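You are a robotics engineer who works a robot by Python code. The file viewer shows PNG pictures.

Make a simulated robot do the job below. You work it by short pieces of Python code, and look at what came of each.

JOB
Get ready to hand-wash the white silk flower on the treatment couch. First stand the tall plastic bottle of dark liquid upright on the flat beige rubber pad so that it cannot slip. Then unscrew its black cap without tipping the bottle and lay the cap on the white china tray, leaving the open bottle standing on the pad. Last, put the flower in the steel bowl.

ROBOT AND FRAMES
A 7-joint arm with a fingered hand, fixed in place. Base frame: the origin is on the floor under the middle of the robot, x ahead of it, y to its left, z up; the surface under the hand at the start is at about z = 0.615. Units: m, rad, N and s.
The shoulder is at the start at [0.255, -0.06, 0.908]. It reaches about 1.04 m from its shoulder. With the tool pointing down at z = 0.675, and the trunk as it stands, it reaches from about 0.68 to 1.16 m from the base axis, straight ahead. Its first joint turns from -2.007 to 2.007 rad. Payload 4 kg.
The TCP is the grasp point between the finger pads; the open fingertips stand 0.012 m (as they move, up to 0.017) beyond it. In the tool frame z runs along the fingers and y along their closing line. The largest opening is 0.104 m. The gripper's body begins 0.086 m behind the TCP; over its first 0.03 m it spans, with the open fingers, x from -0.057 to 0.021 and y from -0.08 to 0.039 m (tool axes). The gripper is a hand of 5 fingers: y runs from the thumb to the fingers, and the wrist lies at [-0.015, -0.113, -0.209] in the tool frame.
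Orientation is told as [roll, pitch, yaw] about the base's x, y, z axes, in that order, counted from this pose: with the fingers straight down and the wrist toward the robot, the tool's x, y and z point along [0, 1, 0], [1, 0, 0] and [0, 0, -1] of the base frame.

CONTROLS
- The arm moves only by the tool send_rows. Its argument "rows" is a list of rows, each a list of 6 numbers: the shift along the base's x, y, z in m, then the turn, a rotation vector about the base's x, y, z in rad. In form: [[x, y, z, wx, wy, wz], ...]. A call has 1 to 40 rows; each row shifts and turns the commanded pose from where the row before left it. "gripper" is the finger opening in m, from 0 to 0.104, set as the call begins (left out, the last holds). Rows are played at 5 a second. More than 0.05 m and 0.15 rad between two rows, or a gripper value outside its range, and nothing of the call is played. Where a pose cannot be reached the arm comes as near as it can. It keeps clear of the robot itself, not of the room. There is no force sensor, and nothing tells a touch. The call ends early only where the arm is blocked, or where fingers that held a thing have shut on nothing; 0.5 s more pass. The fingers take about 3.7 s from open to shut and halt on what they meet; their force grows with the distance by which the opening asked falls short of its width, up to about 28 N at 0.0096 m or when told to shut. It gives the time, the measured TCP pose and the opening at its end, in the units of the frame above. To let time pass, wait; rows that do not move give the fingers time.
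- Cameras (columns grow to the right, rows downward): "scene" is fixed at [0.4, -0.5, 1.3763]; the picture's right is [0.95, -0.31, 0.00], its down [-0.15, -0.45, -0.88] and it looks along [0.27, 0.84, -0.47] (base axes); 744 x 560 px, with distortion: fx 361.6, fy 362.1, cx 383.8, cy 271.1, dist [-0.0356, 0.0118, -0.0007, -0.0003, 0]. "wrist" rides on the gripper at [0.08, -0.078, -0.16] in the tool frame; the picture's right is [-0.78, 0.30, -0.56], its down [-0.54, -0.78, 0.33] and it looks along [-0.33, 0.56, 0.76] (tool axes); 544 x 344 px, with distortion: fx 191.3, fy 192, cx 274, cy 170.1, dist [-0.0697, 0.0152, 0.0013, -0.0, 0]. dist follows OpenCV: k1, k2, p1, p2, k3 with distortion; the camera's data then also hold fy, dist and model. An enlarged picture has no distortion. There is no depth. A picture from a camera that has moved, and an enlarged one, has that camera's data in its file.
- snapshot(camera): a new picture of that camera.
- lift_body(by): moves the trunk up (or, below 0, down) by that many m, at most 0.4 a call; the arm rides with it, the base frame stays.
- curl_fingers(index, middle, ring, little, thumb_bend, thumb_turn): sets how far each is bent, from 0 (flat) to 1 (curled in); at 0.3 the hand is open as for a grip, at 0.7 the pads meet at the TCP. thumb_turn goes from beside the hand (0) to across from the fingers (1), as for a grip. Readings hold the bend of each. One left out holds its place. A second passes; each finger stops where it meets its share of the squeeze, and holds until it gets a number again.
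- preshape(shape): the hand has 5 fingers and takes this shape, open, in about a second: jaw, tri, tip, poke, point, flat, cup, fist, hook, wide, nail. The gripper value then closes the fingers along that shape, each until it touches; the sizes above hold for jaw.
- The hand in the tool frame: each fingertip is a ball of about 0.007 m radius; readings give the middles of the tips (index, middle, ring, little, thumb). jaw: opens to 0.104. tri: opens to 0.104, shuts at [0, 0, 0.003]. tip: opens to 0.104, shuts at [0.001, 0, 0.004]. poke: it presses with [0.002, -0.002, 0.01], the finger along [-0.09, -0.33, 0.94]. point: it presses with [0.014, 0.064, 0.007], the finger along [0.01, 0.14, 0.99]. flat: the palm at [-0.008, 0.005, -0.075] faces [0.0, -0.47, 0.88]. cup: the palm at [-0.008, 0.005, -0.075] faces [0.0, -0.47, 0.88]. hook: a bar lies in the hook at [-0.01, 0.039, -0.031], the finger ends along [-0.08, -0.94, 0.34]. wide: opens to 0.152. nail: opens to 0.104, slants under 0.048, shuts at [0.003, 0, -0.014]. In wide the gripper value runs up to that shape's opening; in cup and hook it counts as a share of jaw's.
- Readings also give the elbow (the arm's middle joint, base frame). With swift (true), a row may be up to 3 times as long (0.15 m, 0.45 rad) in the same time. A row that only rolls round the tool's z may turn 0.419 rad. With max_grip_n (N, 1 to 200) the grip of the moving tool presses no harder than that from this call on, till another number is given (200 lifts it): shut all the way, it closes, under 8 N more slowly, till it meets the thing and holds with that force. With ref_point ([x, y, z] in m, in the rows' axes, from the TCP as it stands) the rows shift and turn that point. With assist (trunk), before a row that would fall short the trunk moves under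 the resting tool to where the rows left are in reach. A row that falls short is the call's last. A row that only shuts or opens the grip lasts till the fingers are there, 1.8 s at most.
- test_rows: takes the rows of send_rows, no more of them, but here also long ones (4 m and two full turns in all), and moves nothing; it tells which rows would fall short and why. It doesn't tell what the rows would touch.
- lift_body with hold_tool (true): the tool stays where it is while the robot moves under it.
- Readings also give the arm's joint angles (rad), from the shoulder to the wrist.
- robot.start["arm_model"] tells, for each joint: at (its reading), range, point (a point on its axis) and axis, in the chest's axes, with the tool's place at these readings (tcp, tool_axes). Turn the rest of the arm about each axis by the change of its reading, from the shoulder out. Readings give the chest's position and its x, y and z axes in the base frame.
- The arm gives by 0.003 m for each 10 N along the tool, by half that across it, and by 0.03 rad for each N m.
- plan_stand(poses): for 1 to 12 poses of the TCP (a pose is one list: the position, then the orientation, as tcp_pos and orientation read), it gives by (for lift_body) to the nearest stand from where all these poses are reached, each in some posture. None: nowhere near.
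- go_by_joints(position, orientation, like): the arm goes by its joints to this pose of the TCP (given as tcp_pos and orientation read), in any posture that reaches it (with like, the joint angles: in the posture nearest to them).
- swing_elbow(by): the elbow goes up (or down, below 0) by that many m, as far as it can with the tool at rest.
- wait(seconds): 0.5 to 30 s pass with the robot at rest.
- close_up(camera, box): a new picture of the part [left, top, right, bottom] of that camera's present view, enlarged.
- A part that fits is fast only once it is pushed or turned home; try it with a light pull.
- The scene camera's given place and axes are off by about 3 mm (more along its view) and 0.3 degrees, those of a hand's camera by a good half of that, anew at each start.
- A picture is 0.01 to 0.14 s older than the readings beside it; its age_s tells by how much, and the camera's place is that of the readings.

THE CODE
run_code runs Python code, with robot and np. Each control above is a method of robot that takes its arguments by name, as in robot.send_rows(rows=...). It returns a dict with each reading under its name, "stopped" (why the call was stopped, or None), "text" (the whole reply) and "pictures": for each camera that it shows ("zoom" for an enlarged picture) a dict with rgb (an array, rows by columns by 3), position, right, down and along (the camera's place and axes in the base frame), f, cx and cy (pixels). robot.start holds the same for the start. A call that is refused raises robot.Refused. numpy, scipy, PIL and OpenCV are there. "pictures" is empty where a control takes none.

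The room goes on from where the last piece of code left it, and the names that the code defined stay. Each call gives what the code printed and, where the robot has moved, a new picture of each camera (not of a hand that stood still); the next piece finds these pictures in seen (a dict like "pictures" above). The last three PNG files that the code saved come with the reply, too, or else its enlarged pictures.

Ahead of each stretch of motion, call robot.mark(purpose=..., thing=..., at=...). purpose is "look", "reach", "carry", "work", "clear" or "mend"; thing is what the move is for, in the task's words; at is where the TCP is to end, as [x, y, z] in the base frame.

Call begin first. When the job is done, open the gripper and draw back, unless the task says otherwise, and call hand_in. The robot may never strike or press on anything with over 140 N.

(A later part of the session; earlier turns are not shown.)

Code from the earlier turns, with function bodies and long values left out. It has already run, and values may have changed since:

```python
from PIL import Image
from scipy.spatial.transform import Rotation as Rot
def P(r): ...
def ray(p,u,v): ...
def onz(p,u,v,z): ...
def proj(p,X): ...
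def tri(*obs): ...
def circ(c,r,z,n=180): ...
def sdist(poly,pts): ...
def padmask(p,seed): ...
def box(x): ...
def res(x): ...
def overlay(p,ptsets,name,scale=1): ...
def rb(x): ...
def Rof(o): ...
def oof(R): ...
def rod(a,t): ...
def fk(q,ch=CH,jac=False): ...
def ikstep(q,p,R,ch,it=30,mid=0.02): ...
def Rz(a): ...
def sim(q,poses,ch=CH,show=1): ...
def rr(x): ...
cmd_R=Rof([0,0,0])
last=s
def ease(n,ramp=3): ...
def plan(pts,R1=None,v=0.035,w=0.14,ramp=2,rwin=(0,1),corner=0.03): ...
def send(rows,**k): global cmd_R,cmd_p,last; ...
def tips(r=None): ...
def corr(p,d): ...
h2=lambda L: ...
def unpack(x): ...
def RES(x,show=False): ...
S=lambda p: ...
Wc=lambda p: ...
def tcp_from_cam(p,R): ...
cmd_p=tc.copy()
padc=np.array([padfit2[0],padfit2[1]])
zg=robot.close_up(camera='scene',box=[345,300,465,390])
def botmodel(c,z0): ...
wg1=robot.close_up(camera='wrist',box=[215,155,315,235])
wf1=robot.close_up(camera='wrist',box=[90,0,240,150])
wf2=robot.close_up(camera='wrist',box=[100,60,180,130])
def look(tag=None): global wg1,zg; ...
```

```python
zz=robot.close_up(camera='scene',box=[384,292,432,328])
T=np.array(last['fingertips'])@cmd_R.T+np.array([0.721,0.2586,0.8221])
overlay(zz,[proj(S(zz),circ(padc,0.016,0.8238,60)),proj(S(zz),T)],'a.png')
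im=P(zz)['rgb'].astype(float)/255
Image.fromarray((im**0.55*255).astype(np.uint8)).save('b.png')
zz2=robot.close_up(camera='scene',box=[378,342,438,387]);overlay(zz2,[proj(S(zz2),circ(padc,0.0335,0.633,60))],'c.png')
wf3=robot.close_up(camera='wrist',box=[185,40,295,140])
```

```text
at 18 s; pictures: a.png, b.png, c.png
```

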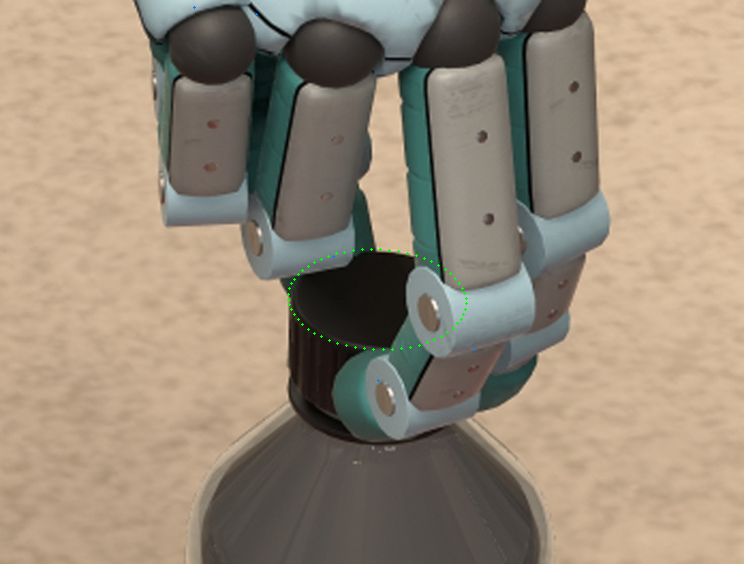

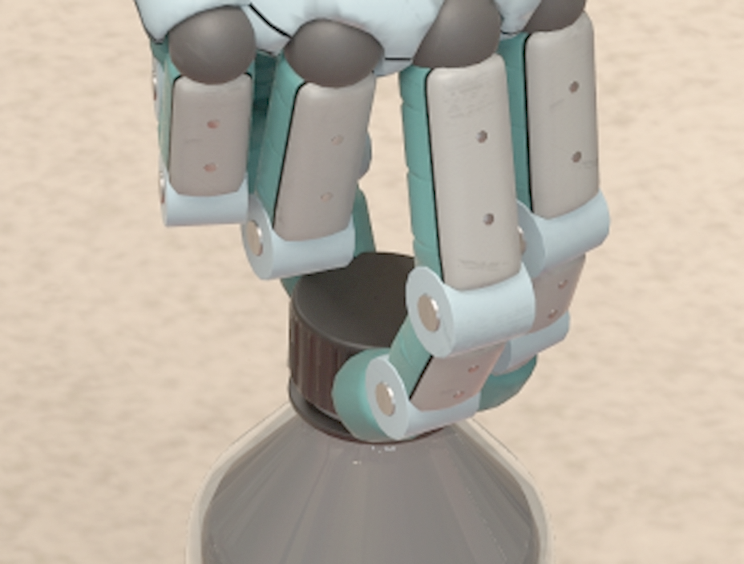

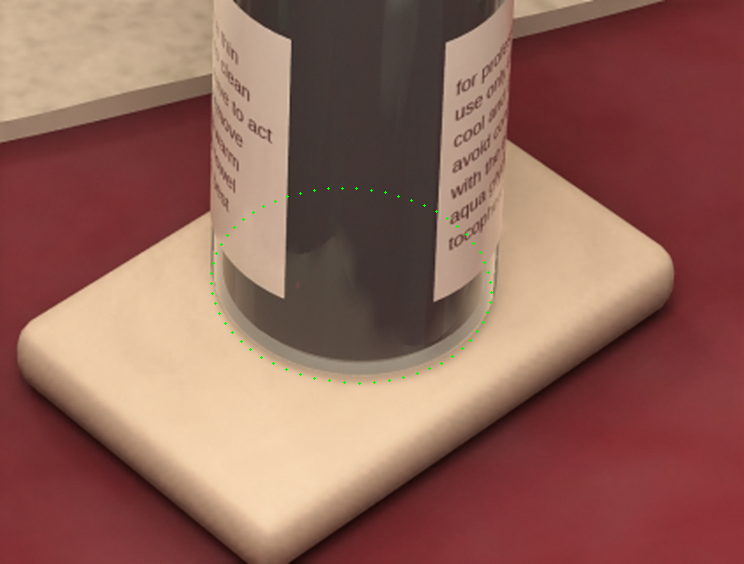

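```python
r=send([[0,0,-0.003,0,0,0],[0,0,-0.002,0,0,0.02]]+[[0,0,0,0,0,a] for a in (0.08,0.12,0.12,0.06)])
look()
```

```text
t: 20.1
tcp_pos: [0.7208, 0.2562, 0.82]
orientation: [0.002, -0.004, -0.987]
finger_gap: 0.0199
shape: tri
bend: [0.61, 0.64, 1.0, 1.0, 0.59, 0.99]
fingertips: [[0.0085, 0.0178, 0.0046], [-0.0125, 0.0163, 0.0032], [-0.0254, -0.0043, -0.0661], [-0.0375, -0.005, -0.0707], [0.0045, -0.0187, 0.0015]]
joint angles: [-1.278, 0.634, -0.661, 1.756, -0.332, 0.967, 1.894]
elbow: [0.357, 0.198, 1.2301]
joints allow a turn about the tool's z of: [2.094, -1.571]
trunk travel left (down, up): [-0.443, 0.467]
chest position: [0.2566, -0.0003, 0.9072]
chest axes: [[1.0, 0.0, -0.0006], [0.0, 1.0, -0.0003], [0.0006, 0.0003, 1.0]]
STOPPED None cmd [0.7198 0.2577 0.814 ] [ 0.    0.   -0.98] err [ 0.001  -0.0015  0.006 ]
tcp by cam [0.7208 0.2567 0.8201]
at 20 s; pictures: scene, wrist, a.png, b.png
```

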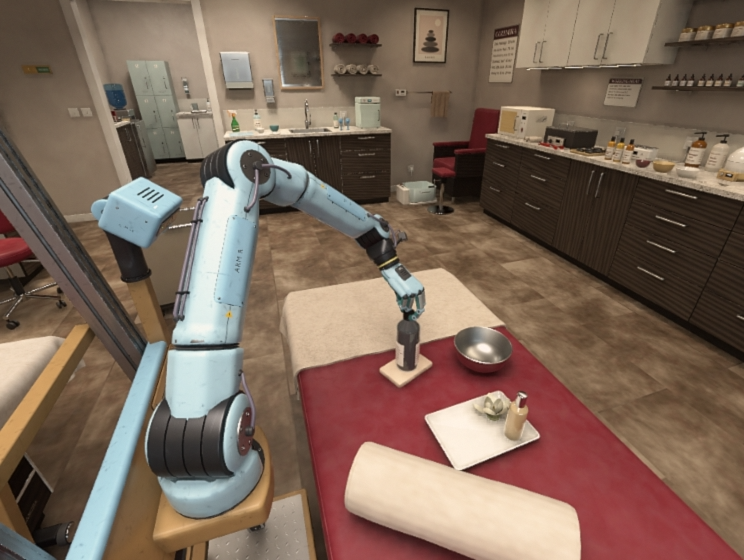

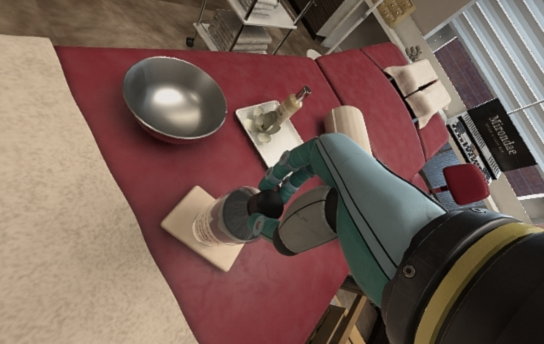

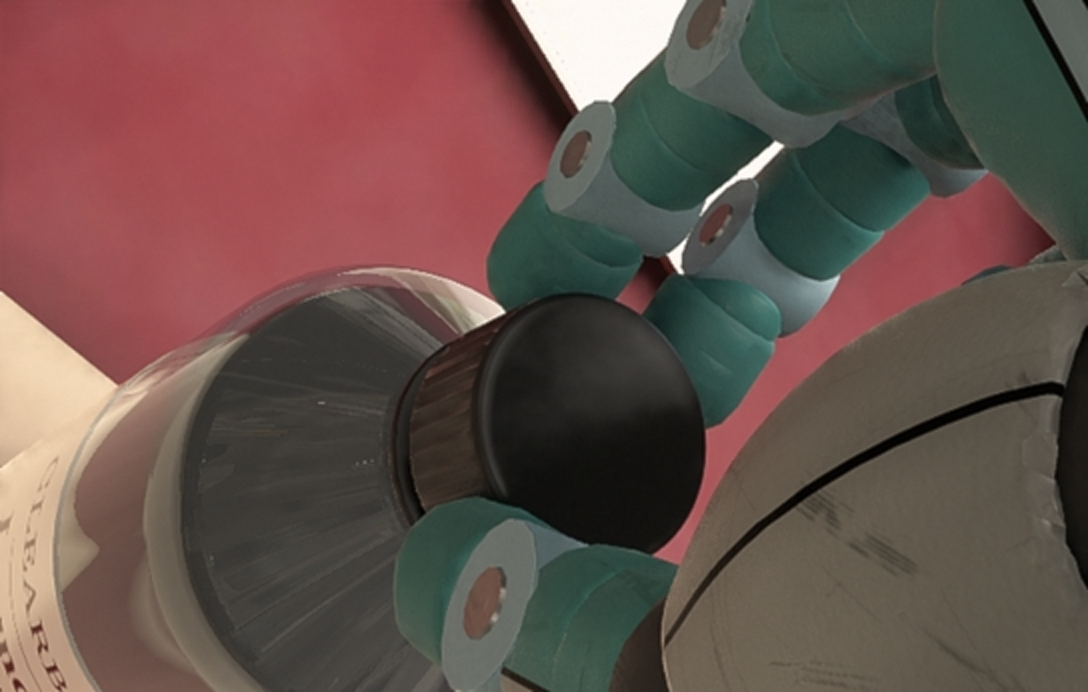

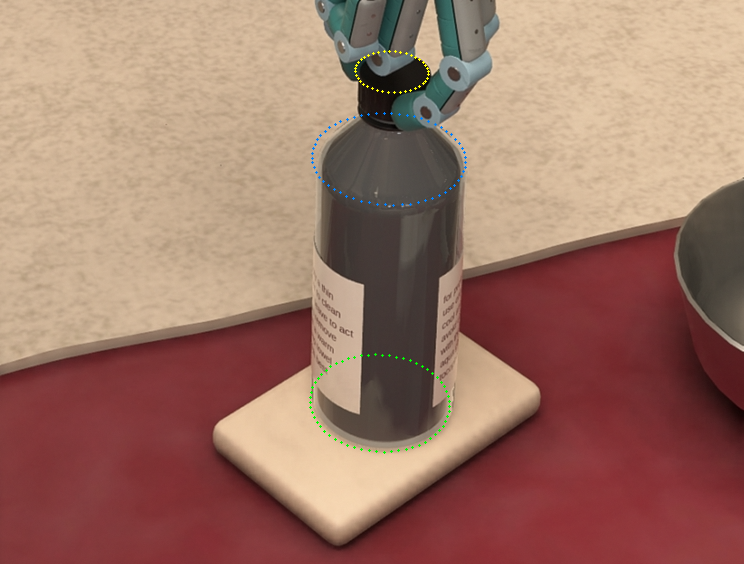

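```python
zprev=zg; wprev=wg1
r=send([[0,0,-0.003,0,0,0.0]]+[[0,0,0,0,0,a] for a in (0.06,0.1,0.1,0.06)])
look()
wl=robot.close_up(camera='wrist',box=[160,155,320,280]); overlay(wl,[],'c.png',2)
```

```text
t: 21.7
tcp_pos: [0.7218, 0.2556, 0.8196]
orientation: [-0.001, -0.006, -0.664]
finger_gap: 0.02
shape: tri
bend: [0.61, 0.65, 1.0, 1.0, 0.6, 0.96]
fingertips: [[0.0085, 0.0178, 0.0046], [-0.0109, 0.0145, 0.0028], [-0.0254, -0.0043, -0.0661], [-0.0375, -0.005, -0.0707], [0.0094, -0.0195, 0.0019]]
joint angles: [-1.29, 0.56, -0.651, 1.878, -0.475, 0.738, 1.747]
elbow: [0.3472, 0.1781, 1.2496]
joints allow a turn about the tool's z of: [2.443, -1.222]
trunk travel left (down, up): [-0.443, 0.467]
chest position: [0.2565, -0.0004, 0.9072]
chest axes: [[1.0, 0.0, -0.0005], [0.0, 1.0, -0.0002], [0.0005, 0.0002, 1.0]]
STOPPED None cmd [0.7198 0.2577 0.811 ] [ 0.    0.   -0.66] err [ 0.002  -0.0021  0.0086]
tcp by cam [0.7231 0.2584 0.8197]
at 22 s; pictures: scene, wrist, a.png, b.png, c.png
```

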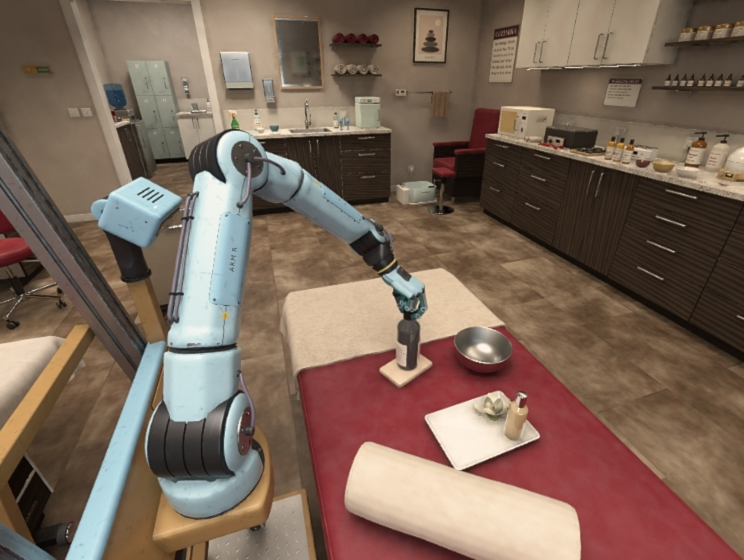

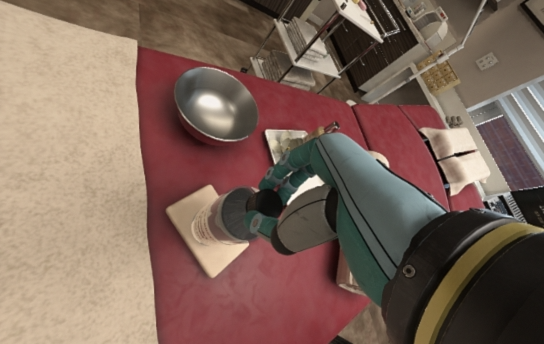

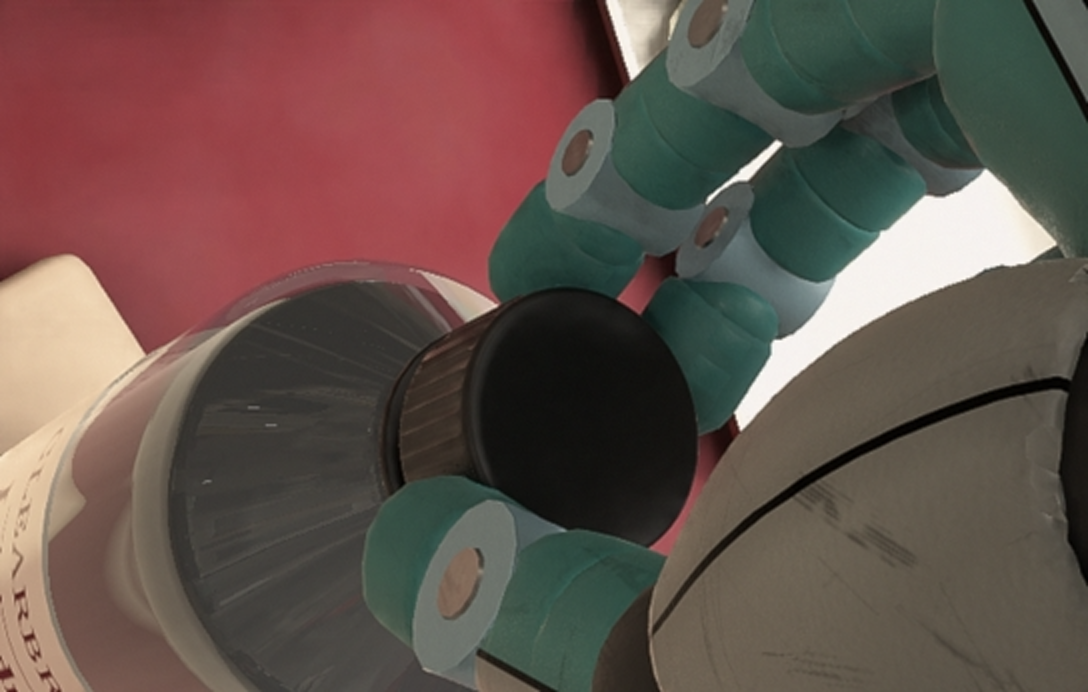

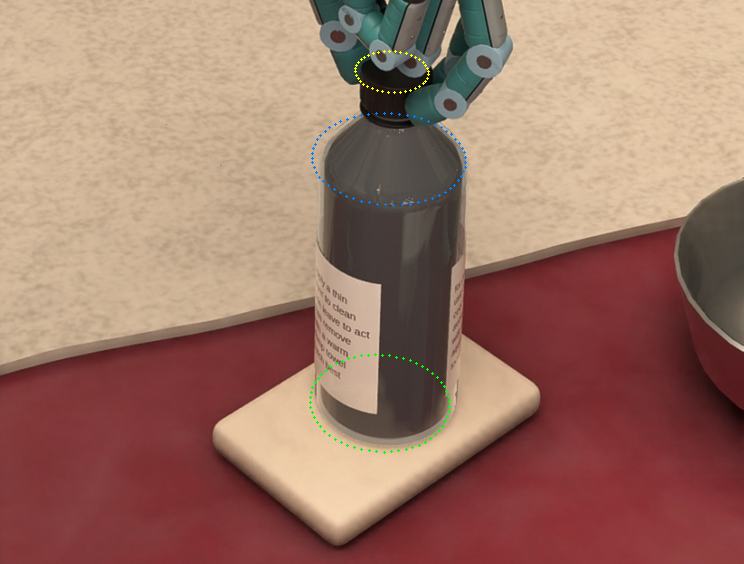

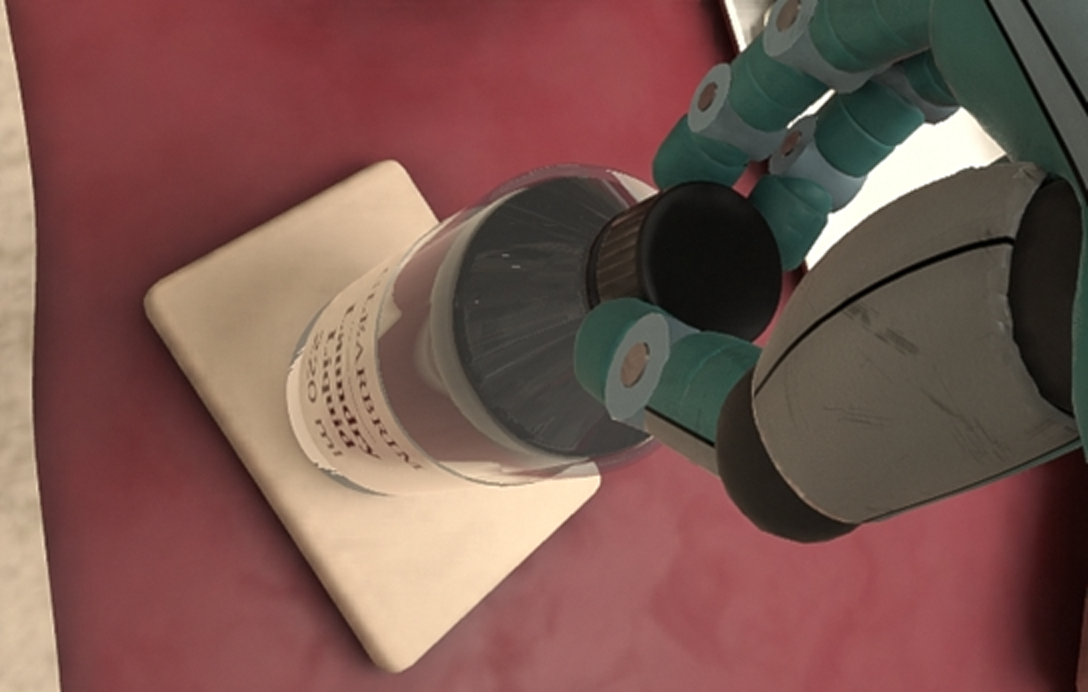

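```python
zz=robot.close_up(camera='scene',box=[384,292,432,328])
Image.fromarray(((P(zz)['rgb']/255.)**0.55*255).astype(np.uint8)).save('c0.png')
r=send([[0,0,0.004,0,0,0],[0,0,0.004,0,0,0]])
r=send([[0]*6],gripper=0.0,max_grip_n=12)
look()
zz3=robot.close_up(camera='scene',box=[384,292,432,328])
Image.fromarray(((np.hstack([P(zz)['rgb'][:,150:650],P(zz3)['rgb'][:,150:650]])/255.)**0.55*255).astype(np.uint8)).save('c.png')
```

```text
t: 22.6
tcp_pos: [0.7204, 0.2577, 0.8212]
orientation: [0.0, -0.002, -0.66]
finger_gap: 0.0197
shape: tri
bend: [0.61, 0.64, 1.0, 1.0, 0.6, 0.97]
fingertips: [[0.0085, 0.0178, 0.0046], [-0.0109, 0.0145, 0.0028], [-0.0254, -0.0043, -0.0661], [-0.0375, -0.005, -0.0707], [0.008, -0.0194, 0.0019]]
joint angles: [-1.29, 0.555, -0.648, 1.878, -0.475, 0.742, 1.74]
elbow: [0.3482, 0.1739, 1.2492]
joints allow a turn about the tool's z of: [2.443, -1.222]
trunk travel left (down, up): [-0.443, 0.467]
chest position: [0.2568, -0.0001, 0.907]
chest axes: [[1.0, 0.0, -0.0009], [0.0, 1.0, -0.0005], [0.0009, 0.0005, 1.0]]
STOPPED None cmd [0.7198 0.2577 0.819 ] [ 0.    0.   -0.66] err [ 0.0006 -0.      0.0022]
t: 23.4
tcp_pos: [0.7201, 0.2581, 0.8213]
orientation: [0.0, -0.001, -0.66]
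finger_gap: 0.021
shape: tri
bend: [0.61, 0.64, 1.0, 1.0, 0.59, 0.97]
fingertips: [[0.0085, 0.0178, 0.0046], [-0.01, 0.0163, 0.0032], [-0.0254, -0.0043, -0.0661], [-0.0375, -0.005, -0.0707], [0.008, -0.0199, 0.0027]]
joint angles: [-1.29, 0.555, -0.646, 1.878, -0.473, 0.742, 1.738]
elbow: [0.3482, 0.1739, 1.2492]
joints allow a turn about the tool's z of: [2.443, -1.222]
trunk travel left (down, up): [-0.443, 0.467]
chest position: [0.2568, -0.0001, 0.9071]
chest axes: [[1.0, 0.0, -0.0009], [0.0, 1.0, -0.0005], [0.0009, 0.0005, 1.0]]
STOPPED None cmd [0.7198 0.2577 0.819 ] [ 0.    0.   -0.66] err [0.0003 0.0004 0.0023]
tcp by cam [0.7207 0.2591 0.8227]
at 23 s; pictures: scene, wrist, a.png, b.png, c.png
```

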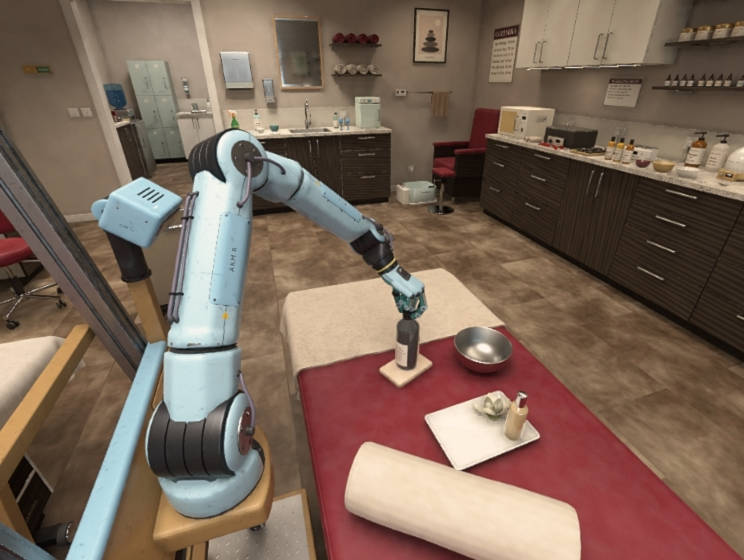

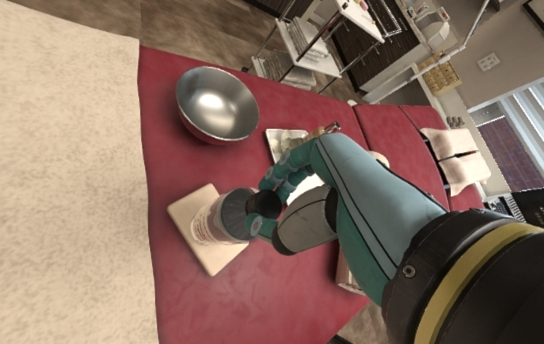

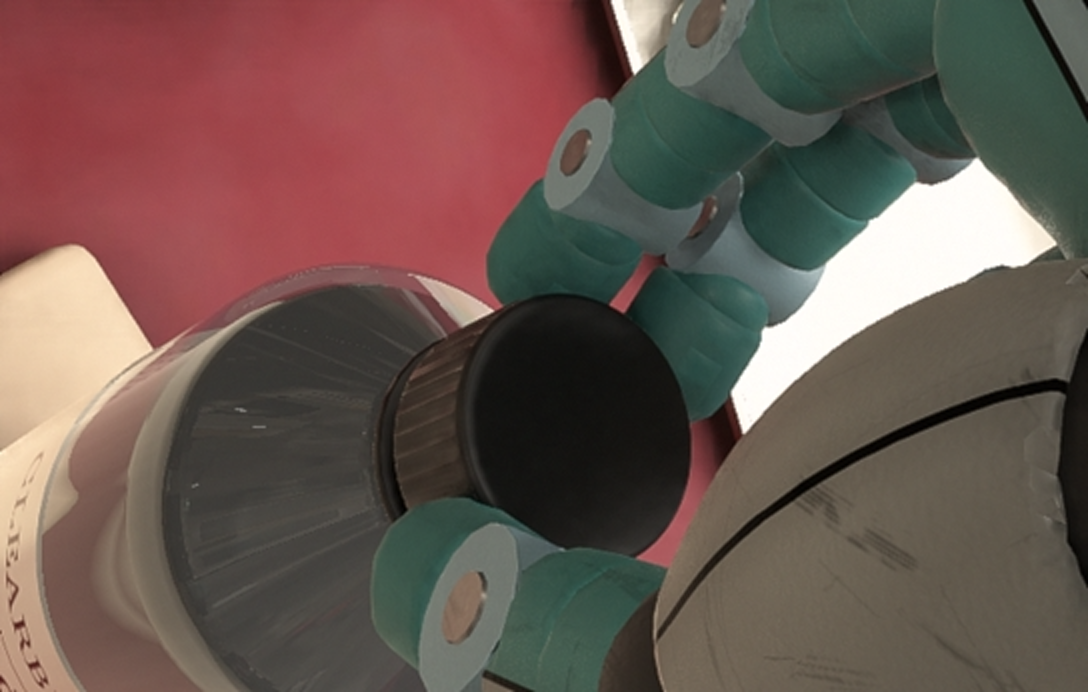

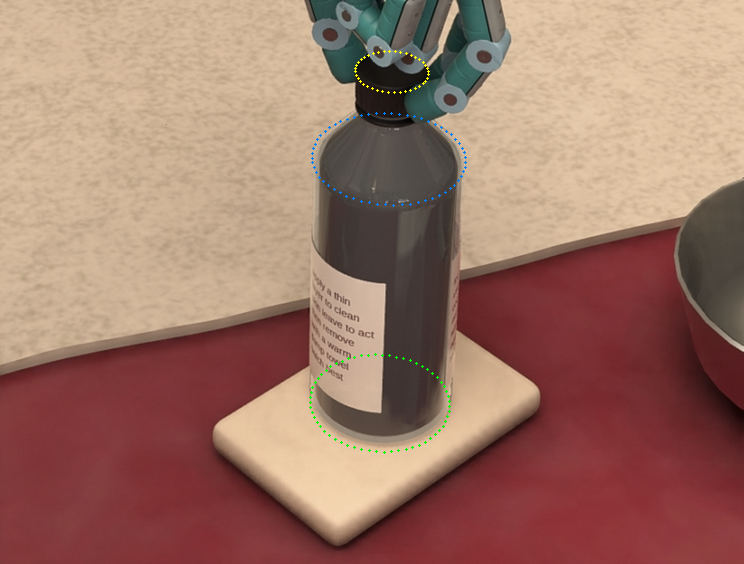

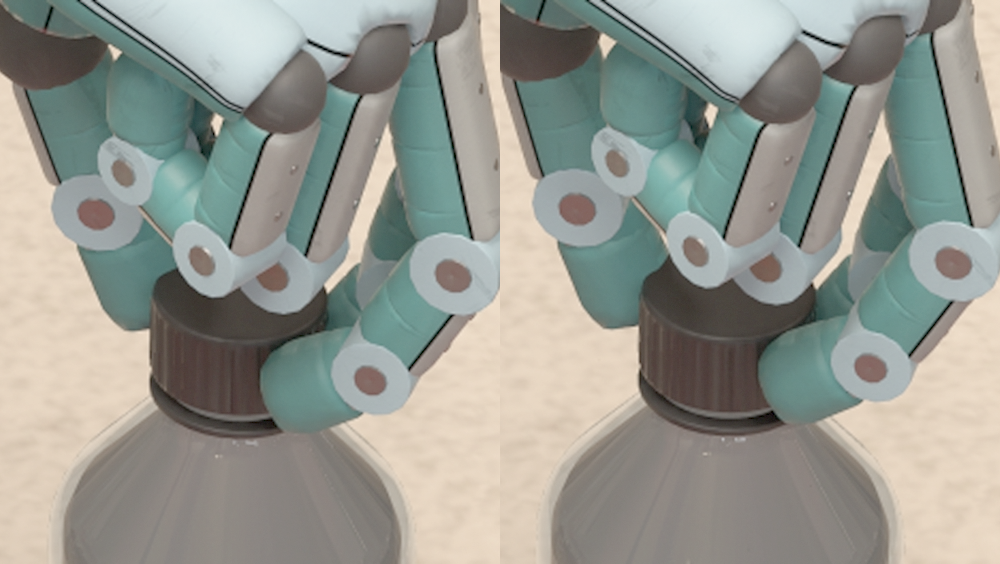

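```python
nP=np.array([0,-0.47,0.88]); nP/=np.linalg.norm(nP); tilt=-np.arctan2(0.47,0.88)
palm=np.array([-0.012,0.005,-0.075])
captop=np.array([0.7205,0.2595,0.8235])
def palmpose(yaw,pt):
    R=Rof([0,tilt,yaw]); return pt-R@palm,R
def rows_from(poses):
    p,R=cmd_p.copy(),cmd_R.copy(); out=[]
    for p1,R1 in poses:
        out.append(np.r_[p1-p,Rot.from_matrix(R1@R.T).as_rotvec()]); p,R=p1,R1
    return np.array(out)
YP=-0.66
pp,RP=palmpose(YP,captop); print(pp)
test=[(cmd_p+[0,0,0.035],cmd_R),palmpose(YP,captop+[0,0,0.03]),palmpose(YP,captop-[0,0,0.025])]+[palmpose(a,captop-[0,0,0.025]) for a in np.arange(YP+0.15,3,0.15)]
print(robot.test_rows(rows=rows_from(test).tolist())['text'])
sim(np.array(last['joint angles']),test,show=3)
robot.mark(purpose='mend',thing='black cap',at=pp.tolist())
r=send([[0]*6],gripper=0.05,max_grip_n=200)
r=send(plan([cmd_p+[0,0,0.036]],v=0.016,ramp=1),gripper=0.08)
r=robot.preshape(shape='flat'); last=r; print(r['text'])
zg=robot.close_up(camera='scene',box=[345,300,465,390]); zfree=zg
zh=robot.close_up(camera='scene',box=[350,240,480,340])
```

```text
[0.7523 0.25   0.755 ]
every row is in reach
fingertips at the last pose, as now bent (base frame): [[0.67, 0.248, 0.734], [0.676, 0.266, 0.734], [0.728, 0.271, 0.785], [0.733, 0.282, 0.789], [0.703, 0.242, 0.717]]
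0 [0.72  0.258 0.854] [ 0.    0.   -0.66] [-1.29  0.5  -0.65  1.85 -0.48  0.81  1.71] elb [0.34 0.16 1.26] wr [0.62 0.32 1.06] 0.0 0.0
3 [0.753 0.255 0.73 ] [ 0.   -0.49 -0.51] [-1.59  1.05 -0.94  1.97 -0.88  0.47  2.34] elb [0.28 0.32 1.1 ] wr [0.57 0.34 0.86] 0.0 0.0
6 [0.752 0.27  0.73 ] [ 0.   -0.49 -0.06] [-1.82  1.55 -1.43  2.18 -0.79 -0.42  2.34] elb [0.19 0.36 0.91] wr [0.55 0.27 0.86] 0.0 0.0
9 [0.745 0.282 0.73 ] [ 0.   -0.49  0.39] [-1.74  1.74 -1.53  2.3  -0.41 -1.06  1.95] elb [0.23 0.36 0.84] wr [0.57 0.19 0.86] 0.0 0.0
12 [0.732 0.291 0.73 ] [-0.   -0.49  0.84] [-1.55  1.74 -1.54  2.29 -0.28 -1.62  1.65] elb [0.31 0.36 0.83] wr [0.61 0.13 0.86] 0.0 0.0
15 [0.718 0.293 0.73 ] [ 0.   -0.49  1.29] [-1.34  1.58 -1.45  2.15 -0.46 -2.01  1.24] elb [0.39 0.34 0.9 ] wr [0.68 0.1  0.86] 0.0002 0.001
18 [0.703 0.288 0.73 ] [ 0.   -0.49  1.74] [-1.06  1.16 -1.07  1.94 -1.15 -1.92  0.62] elb [0.48 0.27 1.06] wr [0.75 0.09 0.86] 0.0 0.0
21 [0.693 0.278 0.73 ] [ 0.   -0.49  2.19] [-0.83  1.04 -0.77  1.68 -1.65 -1.85  0.44] elb [0.53 0.2  1.1 ] wr [0.82 0.12 0.86] 0.0 0.0
24 [0.688 0.264 0.73 ] [ 0.   -0.49  2.64] [-0.67  1.04 -0.5   1.42 -2.09 -1.88  0.37] elb [0.57 0.16 1.09] wr [0.87 0.18 0.86] 0.0 0.0
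26 [0.688 0.254 0.73 ] [ 0.   -0.49  2.94] [-0.63  1.08 -0.36  1.26 -2.36 -1.96  0.31] elb [0.58 0.16 1.07] wr [0.89 0.23 0.86] 0.0 0.0
t: 25.4
tcp_pos: [0.7219, 0.2566, 0.8175]
orientation: [-0.002, 0.002, -0.661]
finger_gap: 0.0498
shape: tri
bend: [0.5, 0.51, 0.95, 0.96, 0.5, 1.0]
fingertips: [[0.0091, 0.0325, 0.0048], [-0.0091, 0.0314, 0.0039], [-0.0257, -0.0069, -0.0559], [-0.0365, -0.0081, -0.0615], [0.0005, -0.0328, 0.0028]]
joint angles: [-1.286, 0.56, -0.644, 1.88, -0.469, 0.737, 1.74]
elbow: [0.3511, 0.1762, 1.2504]
joints allow a turn about the tool's z of: [2.443, -1.222]
trunk travel left (down, up): [-0.443, 0.467]
chest position: [0.2569, -0.0001, 0.907]
chest axes: [[1.0, 0.0, -0.001], [0.0, 1.0, -0.0005], [0.001, 0.0005, 1.0]]
STOPPED None cmd [0.7198 0.2577 0.819 ] [ 0.    0.   -0.66] err [ 0.0021 -0.0011 -0.0015]
t: 26.8
tcp_pos: [0.7201, 0.2574, 0.8544]
orientation: [-0.002, 0.002, -0.661]
finger_gap: 0.0799
shape: tri
bend: [0.39, 0.4, 0.95, 0.96, 0.39, 0.99]
fingertips: [[0.0089, 0.0466, 0.0036], [-0.0088, 0.0469, 0.0037], [-0.0257, -0.0069, -0.0559], [-0.0365, -0.0081, -0.0615], [0.0001, -0.0478, 0.0032]]
joint angles: [-1.295, 0.501, -0.651, 1.85, -0.473, 0.812, 1.702]
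elbow: [0.3433, 0.1554, 1.2669]
joints allow a turn about the tool's z of: [2.269, -4.887]
trunk travel left (down, up): [-0.443, 0.467]
chest position: [0.2569, -0.0002, 0.907]
chest axes: [[1.0, 0.0, -0.0009], [0.0, 1.0, -0.0005], [0.0009, 0.0005, 1.0]]
STOPPED None cmd [0.7198 0.2577 0.855 ] [ 0.    0.   -0.66] err [ 0.0003 -0.0003 -0.0006]
t: 27.7
tcp_pos: [0.7201, 0.2573, 0.8546]
orientation: [-0.002, 0.002, -0.661]
finger_gap: 0.0
shape: flat
bend: [0.0, 0.03, 0.05, 0.15, 0.32, 0.07]
fingertips: [[0.0124, 0.0957, -0.0246], [-0.0104, 0.1022, -0.0154], [-0.0327, 0.0921, -0.0177], [-0.0553, 0.0671, -0.028], [0.0483, 0.0537, -0.0456]]
joint angles: [-1.295, 0.501, -0.651, 1.85, -0.473, 0.812, 1.702]
elbow: [0.3433, 0.1554, 1.2669]
trunk travel left (down, up): [-0.443, 0.467]
chest position: [0.2569, -0.0002, 0.907]
chest axes: [[1.0, 0.0, -0.001], [0.0, 1.0, -0.0005], [0.001, 0.0005, 1.0]]
at 28 s; pictures: scene, wrist, 075_zoom.png, 076_zoom.png
```

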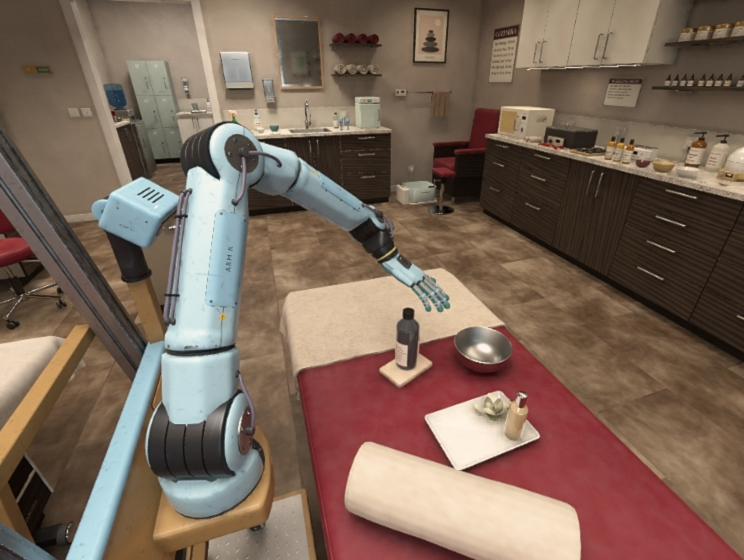

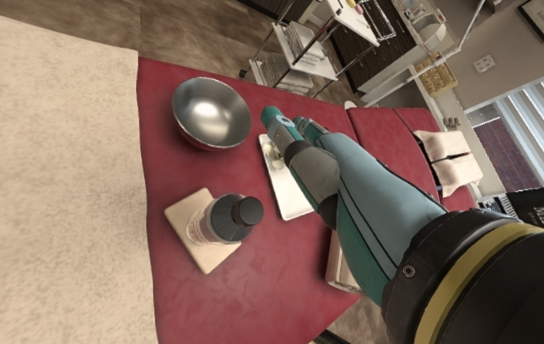

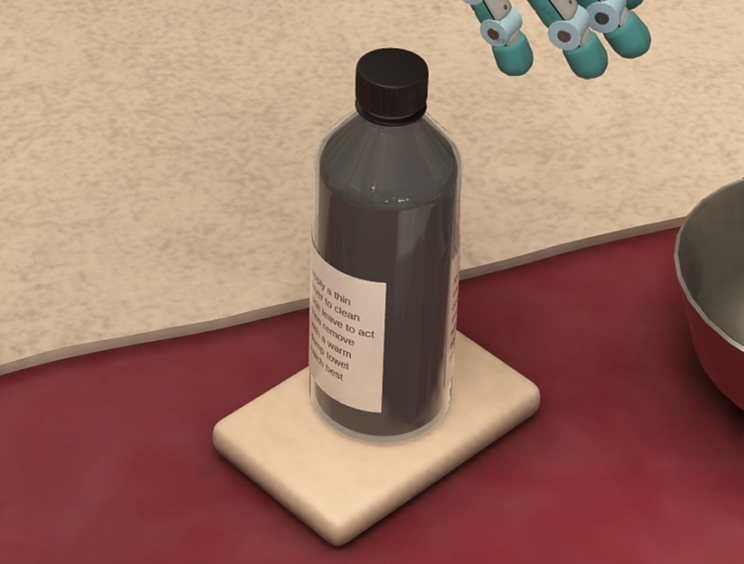

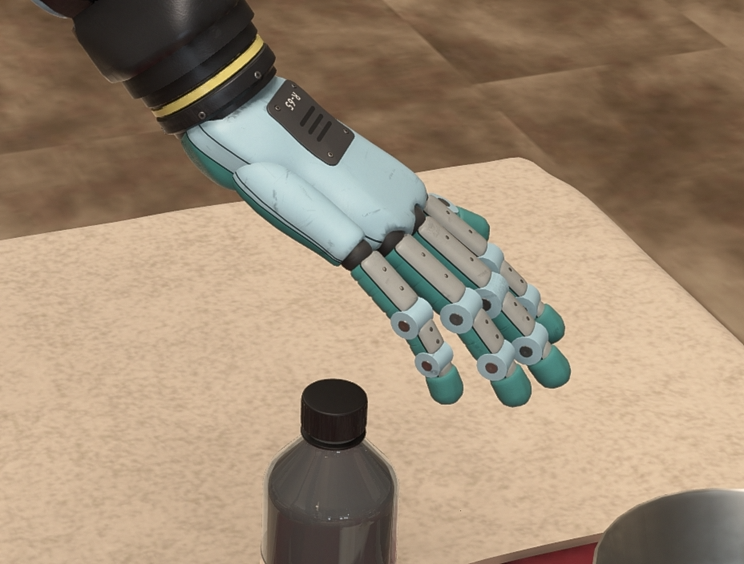

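```python
zc2=robot.close_up(camera='scene',box=[384,300,432,336])
wc2=robot.close_up(camera='wrist',box=[212,188,282,234])
wh=robot.close_up(camera='wrist',box=[240,90,440,310])
tc=tcp_from_cam(wc2,cmd_R);print(tc)
aP=np.array([0,0.88,0.47]);aP/=np.linalg.norm(aP)
ring=np.array([palm+0.016*(np.cos(t)*np.array([1,0,0])+np.sin(t)*aP) for t in np.linspace(0,6.28,40)])
line=np.array([palm+t*aP for t in np.arange(-0.08,0.11,0.01)])
overlay(wh,[proj(Wc(wh),ring@cmd_R.T+tc),proj(Wc(wh),line@cmd_R.T+tc)],'a.png',2)
overlay(zc2,[proj(S(zc2),circ(captop,0.016,captop[2],60)),proj(S(zc2),circ(captop,0.016,captop[2]-0.0165,60))],'b.png')
overlay(wc2,[proj(Wc(wc2),circ(captop,0.016,captop[2],60)),proj(Wc(wc2),circ(captop,0.016,captop[2]-0.0165,60))],'c.png',2)
```

```text
[0.7221 0.2581 0.8553]
at 28 s; pictures: a.png, b.png, c.png
```

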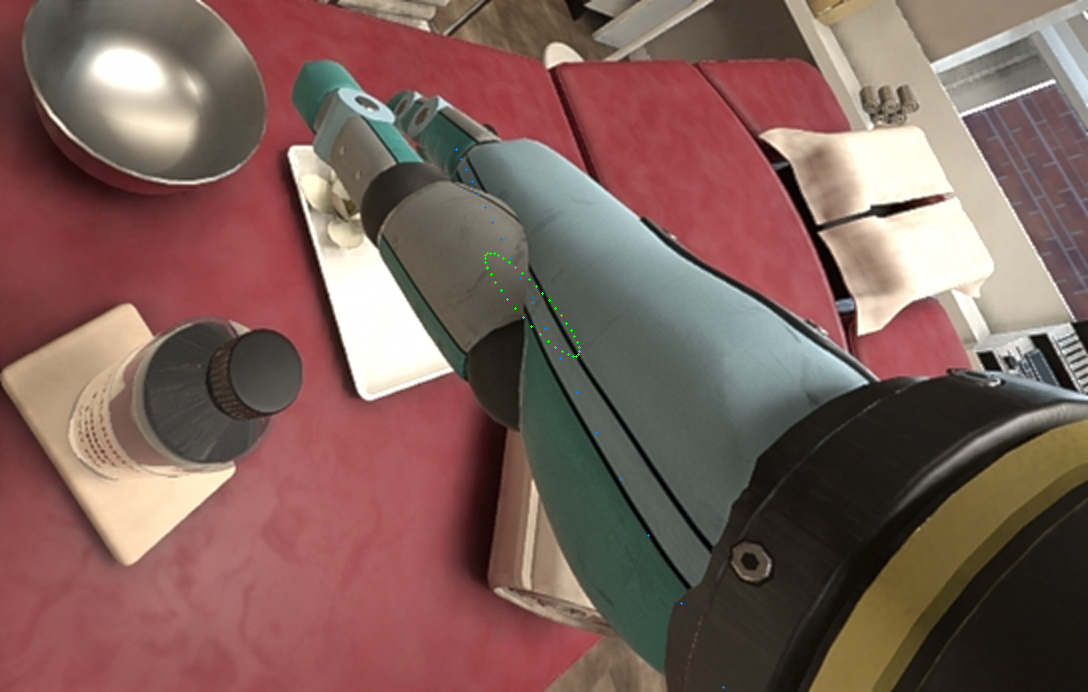

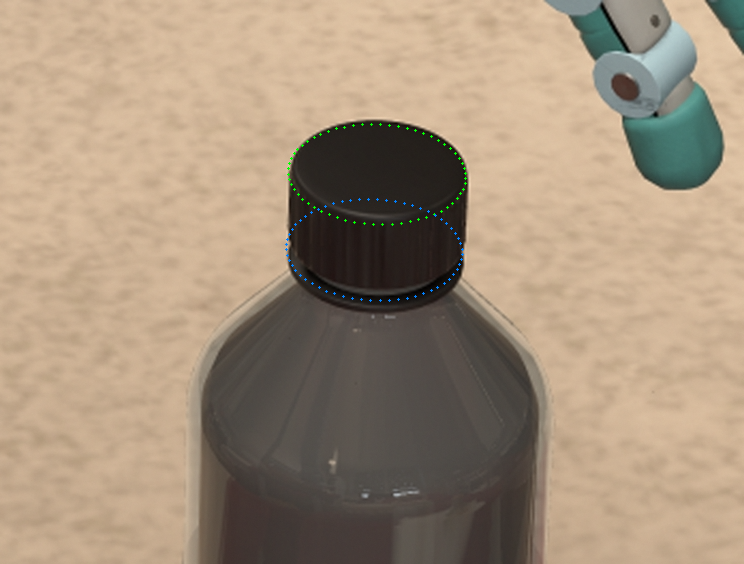

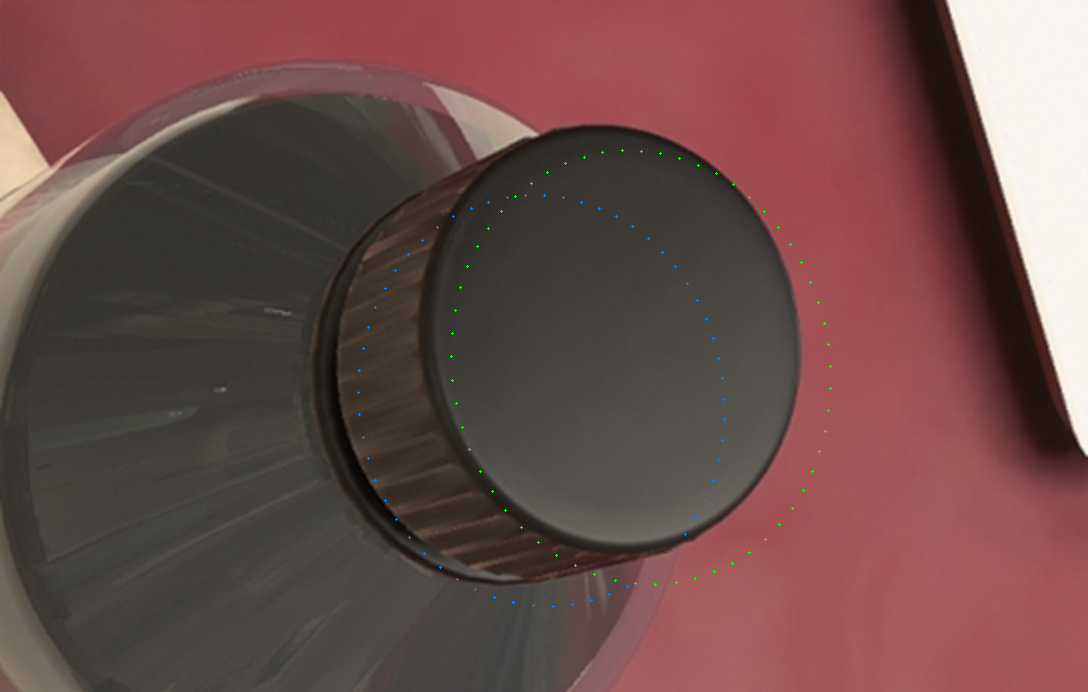

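```python
c=onz(Wc(wc2),*h2([(611,340)])[0],0.8232)-tc+cmd_p; print('cap by wrist',c,'by scene',onz(S(zc2),378,170,0.8235))
captop=np.array([0.7215,0.2598,0.8235])
def presspose(yaw,N,pt=None,krot=0.03,R=None):
    pt=captop if pt is None else pt
    if R is None: p,R=palmpose(yaw,pt)
    else: p=pt-R@palm
    F=np.array([0,0,N])
    d=R@np.diag([.15e-3,.15e-3,.3e-3])@R.T@F
    rv=krot*np.cross(R@palm,F)
    return p-d,Rot.from_rotvec(-rv).as_matrix()@R
def palmnow(r=None):
    r=r or last; R=Rof(r['orientation']); p=np.array(r['tcp_pos'])
    F=R@np.diag([1/.15e-3,1/.15e-3,1/.3e-3])@R.T@(p-cmd_p)
    print('palm',p+R@palm,'normal',R@nP,'F',F,'rot err',Rot.from_matrix(R@cmd_R.T).as_rotvec())
pa=cmd_p+cmd_R@palm; e=ease(9,2)
poses=[]
for t in e:
    R=Rof([0,tilt*min(1,t/0.8),YP]); pt=pa+(captop+[0,0,0.006]-pa)*np.array([min(1,t/0.8)]*2+[t]); poses.append((pt-R@palm,R))
robot.mark(purpose='reach',thing='black cap',at=palmpose(YP,captop)[0].tolist())
r=send(rows_from(poses)); palmnow()
def look2():
    global zg,wh
    zg=robot.close_up(camera='scene',box=[345,300,465,390]); wh=robot.close_up(camera='wrist',box=[240,110,420,290])
    overlay(wh,[],'a.png',2); overlay(zg,[proj(S(zg),v) for v in botmodel([0.7205,0.2605],0.6323)],'b.png')
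    Image.fromarray(np.dstack([P(zg)['rgb'][...,1],P(zfree)['rgb'][...,1],P(zfree)['rgb'][...,1]])).save('c.png')
look2()
```

```text
cap by wrist [0.7204 0.2617 0.8229] by scene [0.7211 0.2603 0.8235]
t: 30.3
tcp_pos: [0.7533, 0.2491, 0.7612]
orientation: [-0.003, -0.49, -0.661]
finger_gap: 0.0
shape: flat
bend: [0.0, 0.0, 0.0, 0.0, 0.7, 0.0]
fingertips: [[0.0124, 0.0957, -0.0246], [-0.0099, 0.1054, -0.0198], [-0.0332, 0.0984, -0.0236], [-0.0558, 0.0748, -0.0354], [0.0403, 0.0575, -0.0472]]
joint angles: [-1.447, 0.887, -0.745, 1.888, -0.916, 0.768, 2.334]
elbow: [0.3258, 0.2833, 1.1547]
joints allow a turn about the tool's z of: [2.443, -0.524]
trunk travel left (down, up): [-0.443, 0.467]
chest position: [0.2561, 0.0004, 0.908]
chest axes: [[1.0, 0.0, -0.0009], [0.0, 1.0, -0.0007], [0.0009, 0.0007, 1.0]]
STOPPED None cmd [0.7533 0.2503 0.761 ] [ 0.     -0.4905 -0.66  ] err [ 0.     -0.0012  0.0002]
palm [0.7217 0.2588 0.8298] normal [-0.0021 -0.0018 -1.    ] F [-0.1224 -7.9684  1.9207] rot err [-0.0018  0.0021 -0.0024]
at 30 s; pictures: scene, wrist, a.png, b.png, c.png
```

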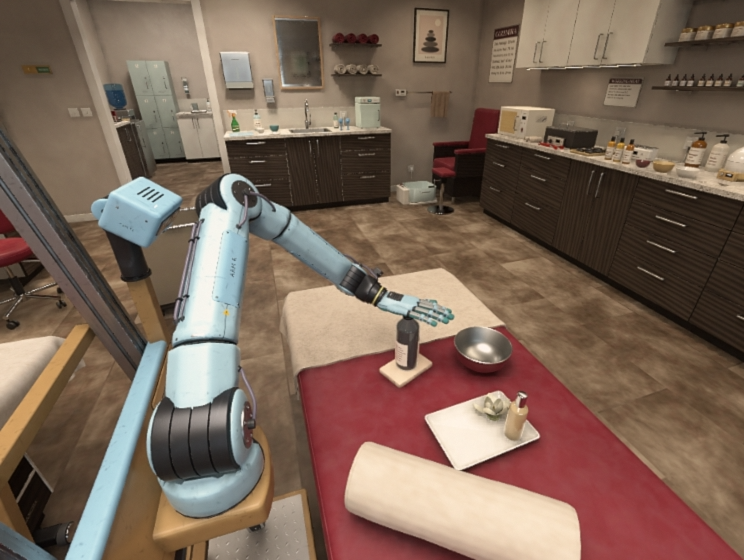

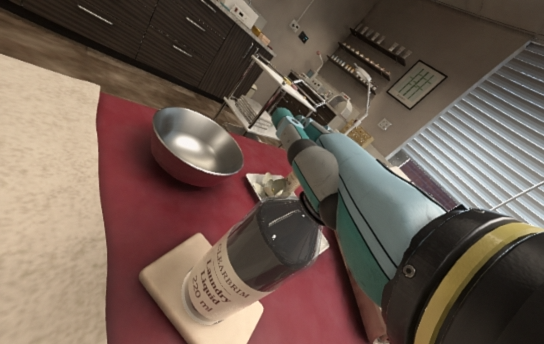

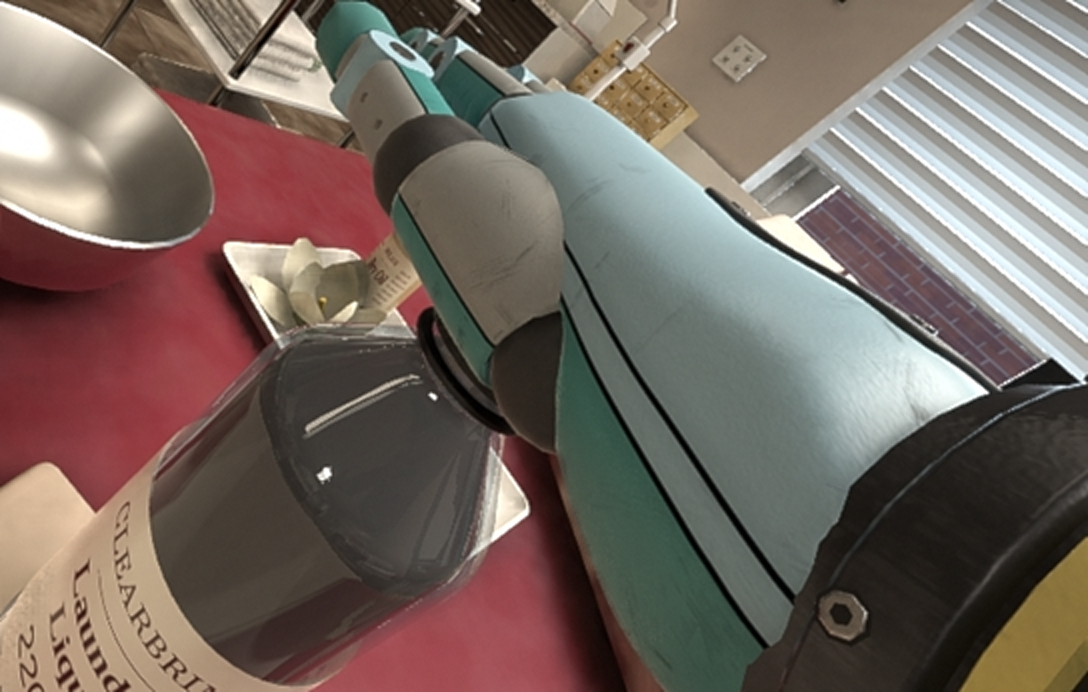

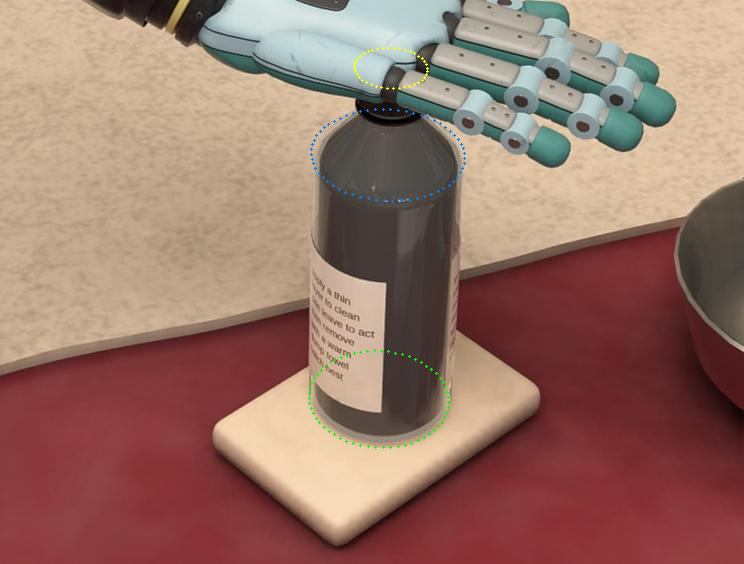

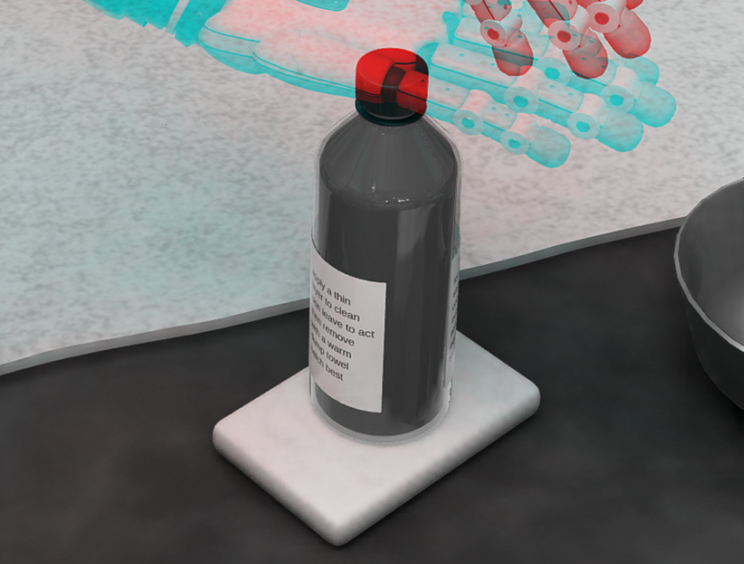

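```python
captop=np.array([0.7208,0.2610,0.8235])
robot.mark(purpose='work',thing='black cap',at=palmpose(YP,captop)[0].tolist())
poses=[palmpose(YP,captop+[0,0,0.003]),palmpose(YP,captop),presspose(YP,10),presspose(YP,20)]
r=send(rows_from(poses)); palmnow(); look2()
```

```text
t: 31.4
tcp_pos: [0.7528, 0.2503, 0.7534]
orientation: [0.0, -0.501, -0.665]
finger_gap: 0.0
shape: flat
bend: [0.0, 0.0, 0.0, 0.0, 0.7, 0.0]
fingertips: [[0.0124, 0.0957, -0.0246], [-0.0099, 0.1054, -0.0198], [-0.0332, 0.0984, -0.0236], [-0.0558, 0.0748, -0.0354], [0.0403, 0.0575, -0.0472]]
joint angles: [-1.452, 0.915, -0.747, 1.885, -0.916, 0.763, 2.358]
elbow: [0.3266, 0.2893, 1.1428]
joints allow a turn about the tool's z of: [2.443, -6.283]
trunk travel left (down, up): [-0.443, 0.467]
chest position: [0.2559, 0.0004, 0.9082]
chest axes: [[1.0, 0.0, -0.0007], [0.0, 1.0, -0.0006], [0.0007, 0.0006, 1.0]]
STOPPED None cmd [0.7536 0.2508 0.7497] [ 0.0082 -0.5091 -0.664 ] err [-0.0008 -0.0005  0.0037]
palm [0.7205 0.2604 0.8216] normal [ 0.0082 -0.0065 -0.9999] F [-0.8044 -6.4416 14.908 ] rot err [-0.0007  0.0108 -0.005 ]
at 31 s; pictures: scene, wrist, a.png, b.png, c.png
```

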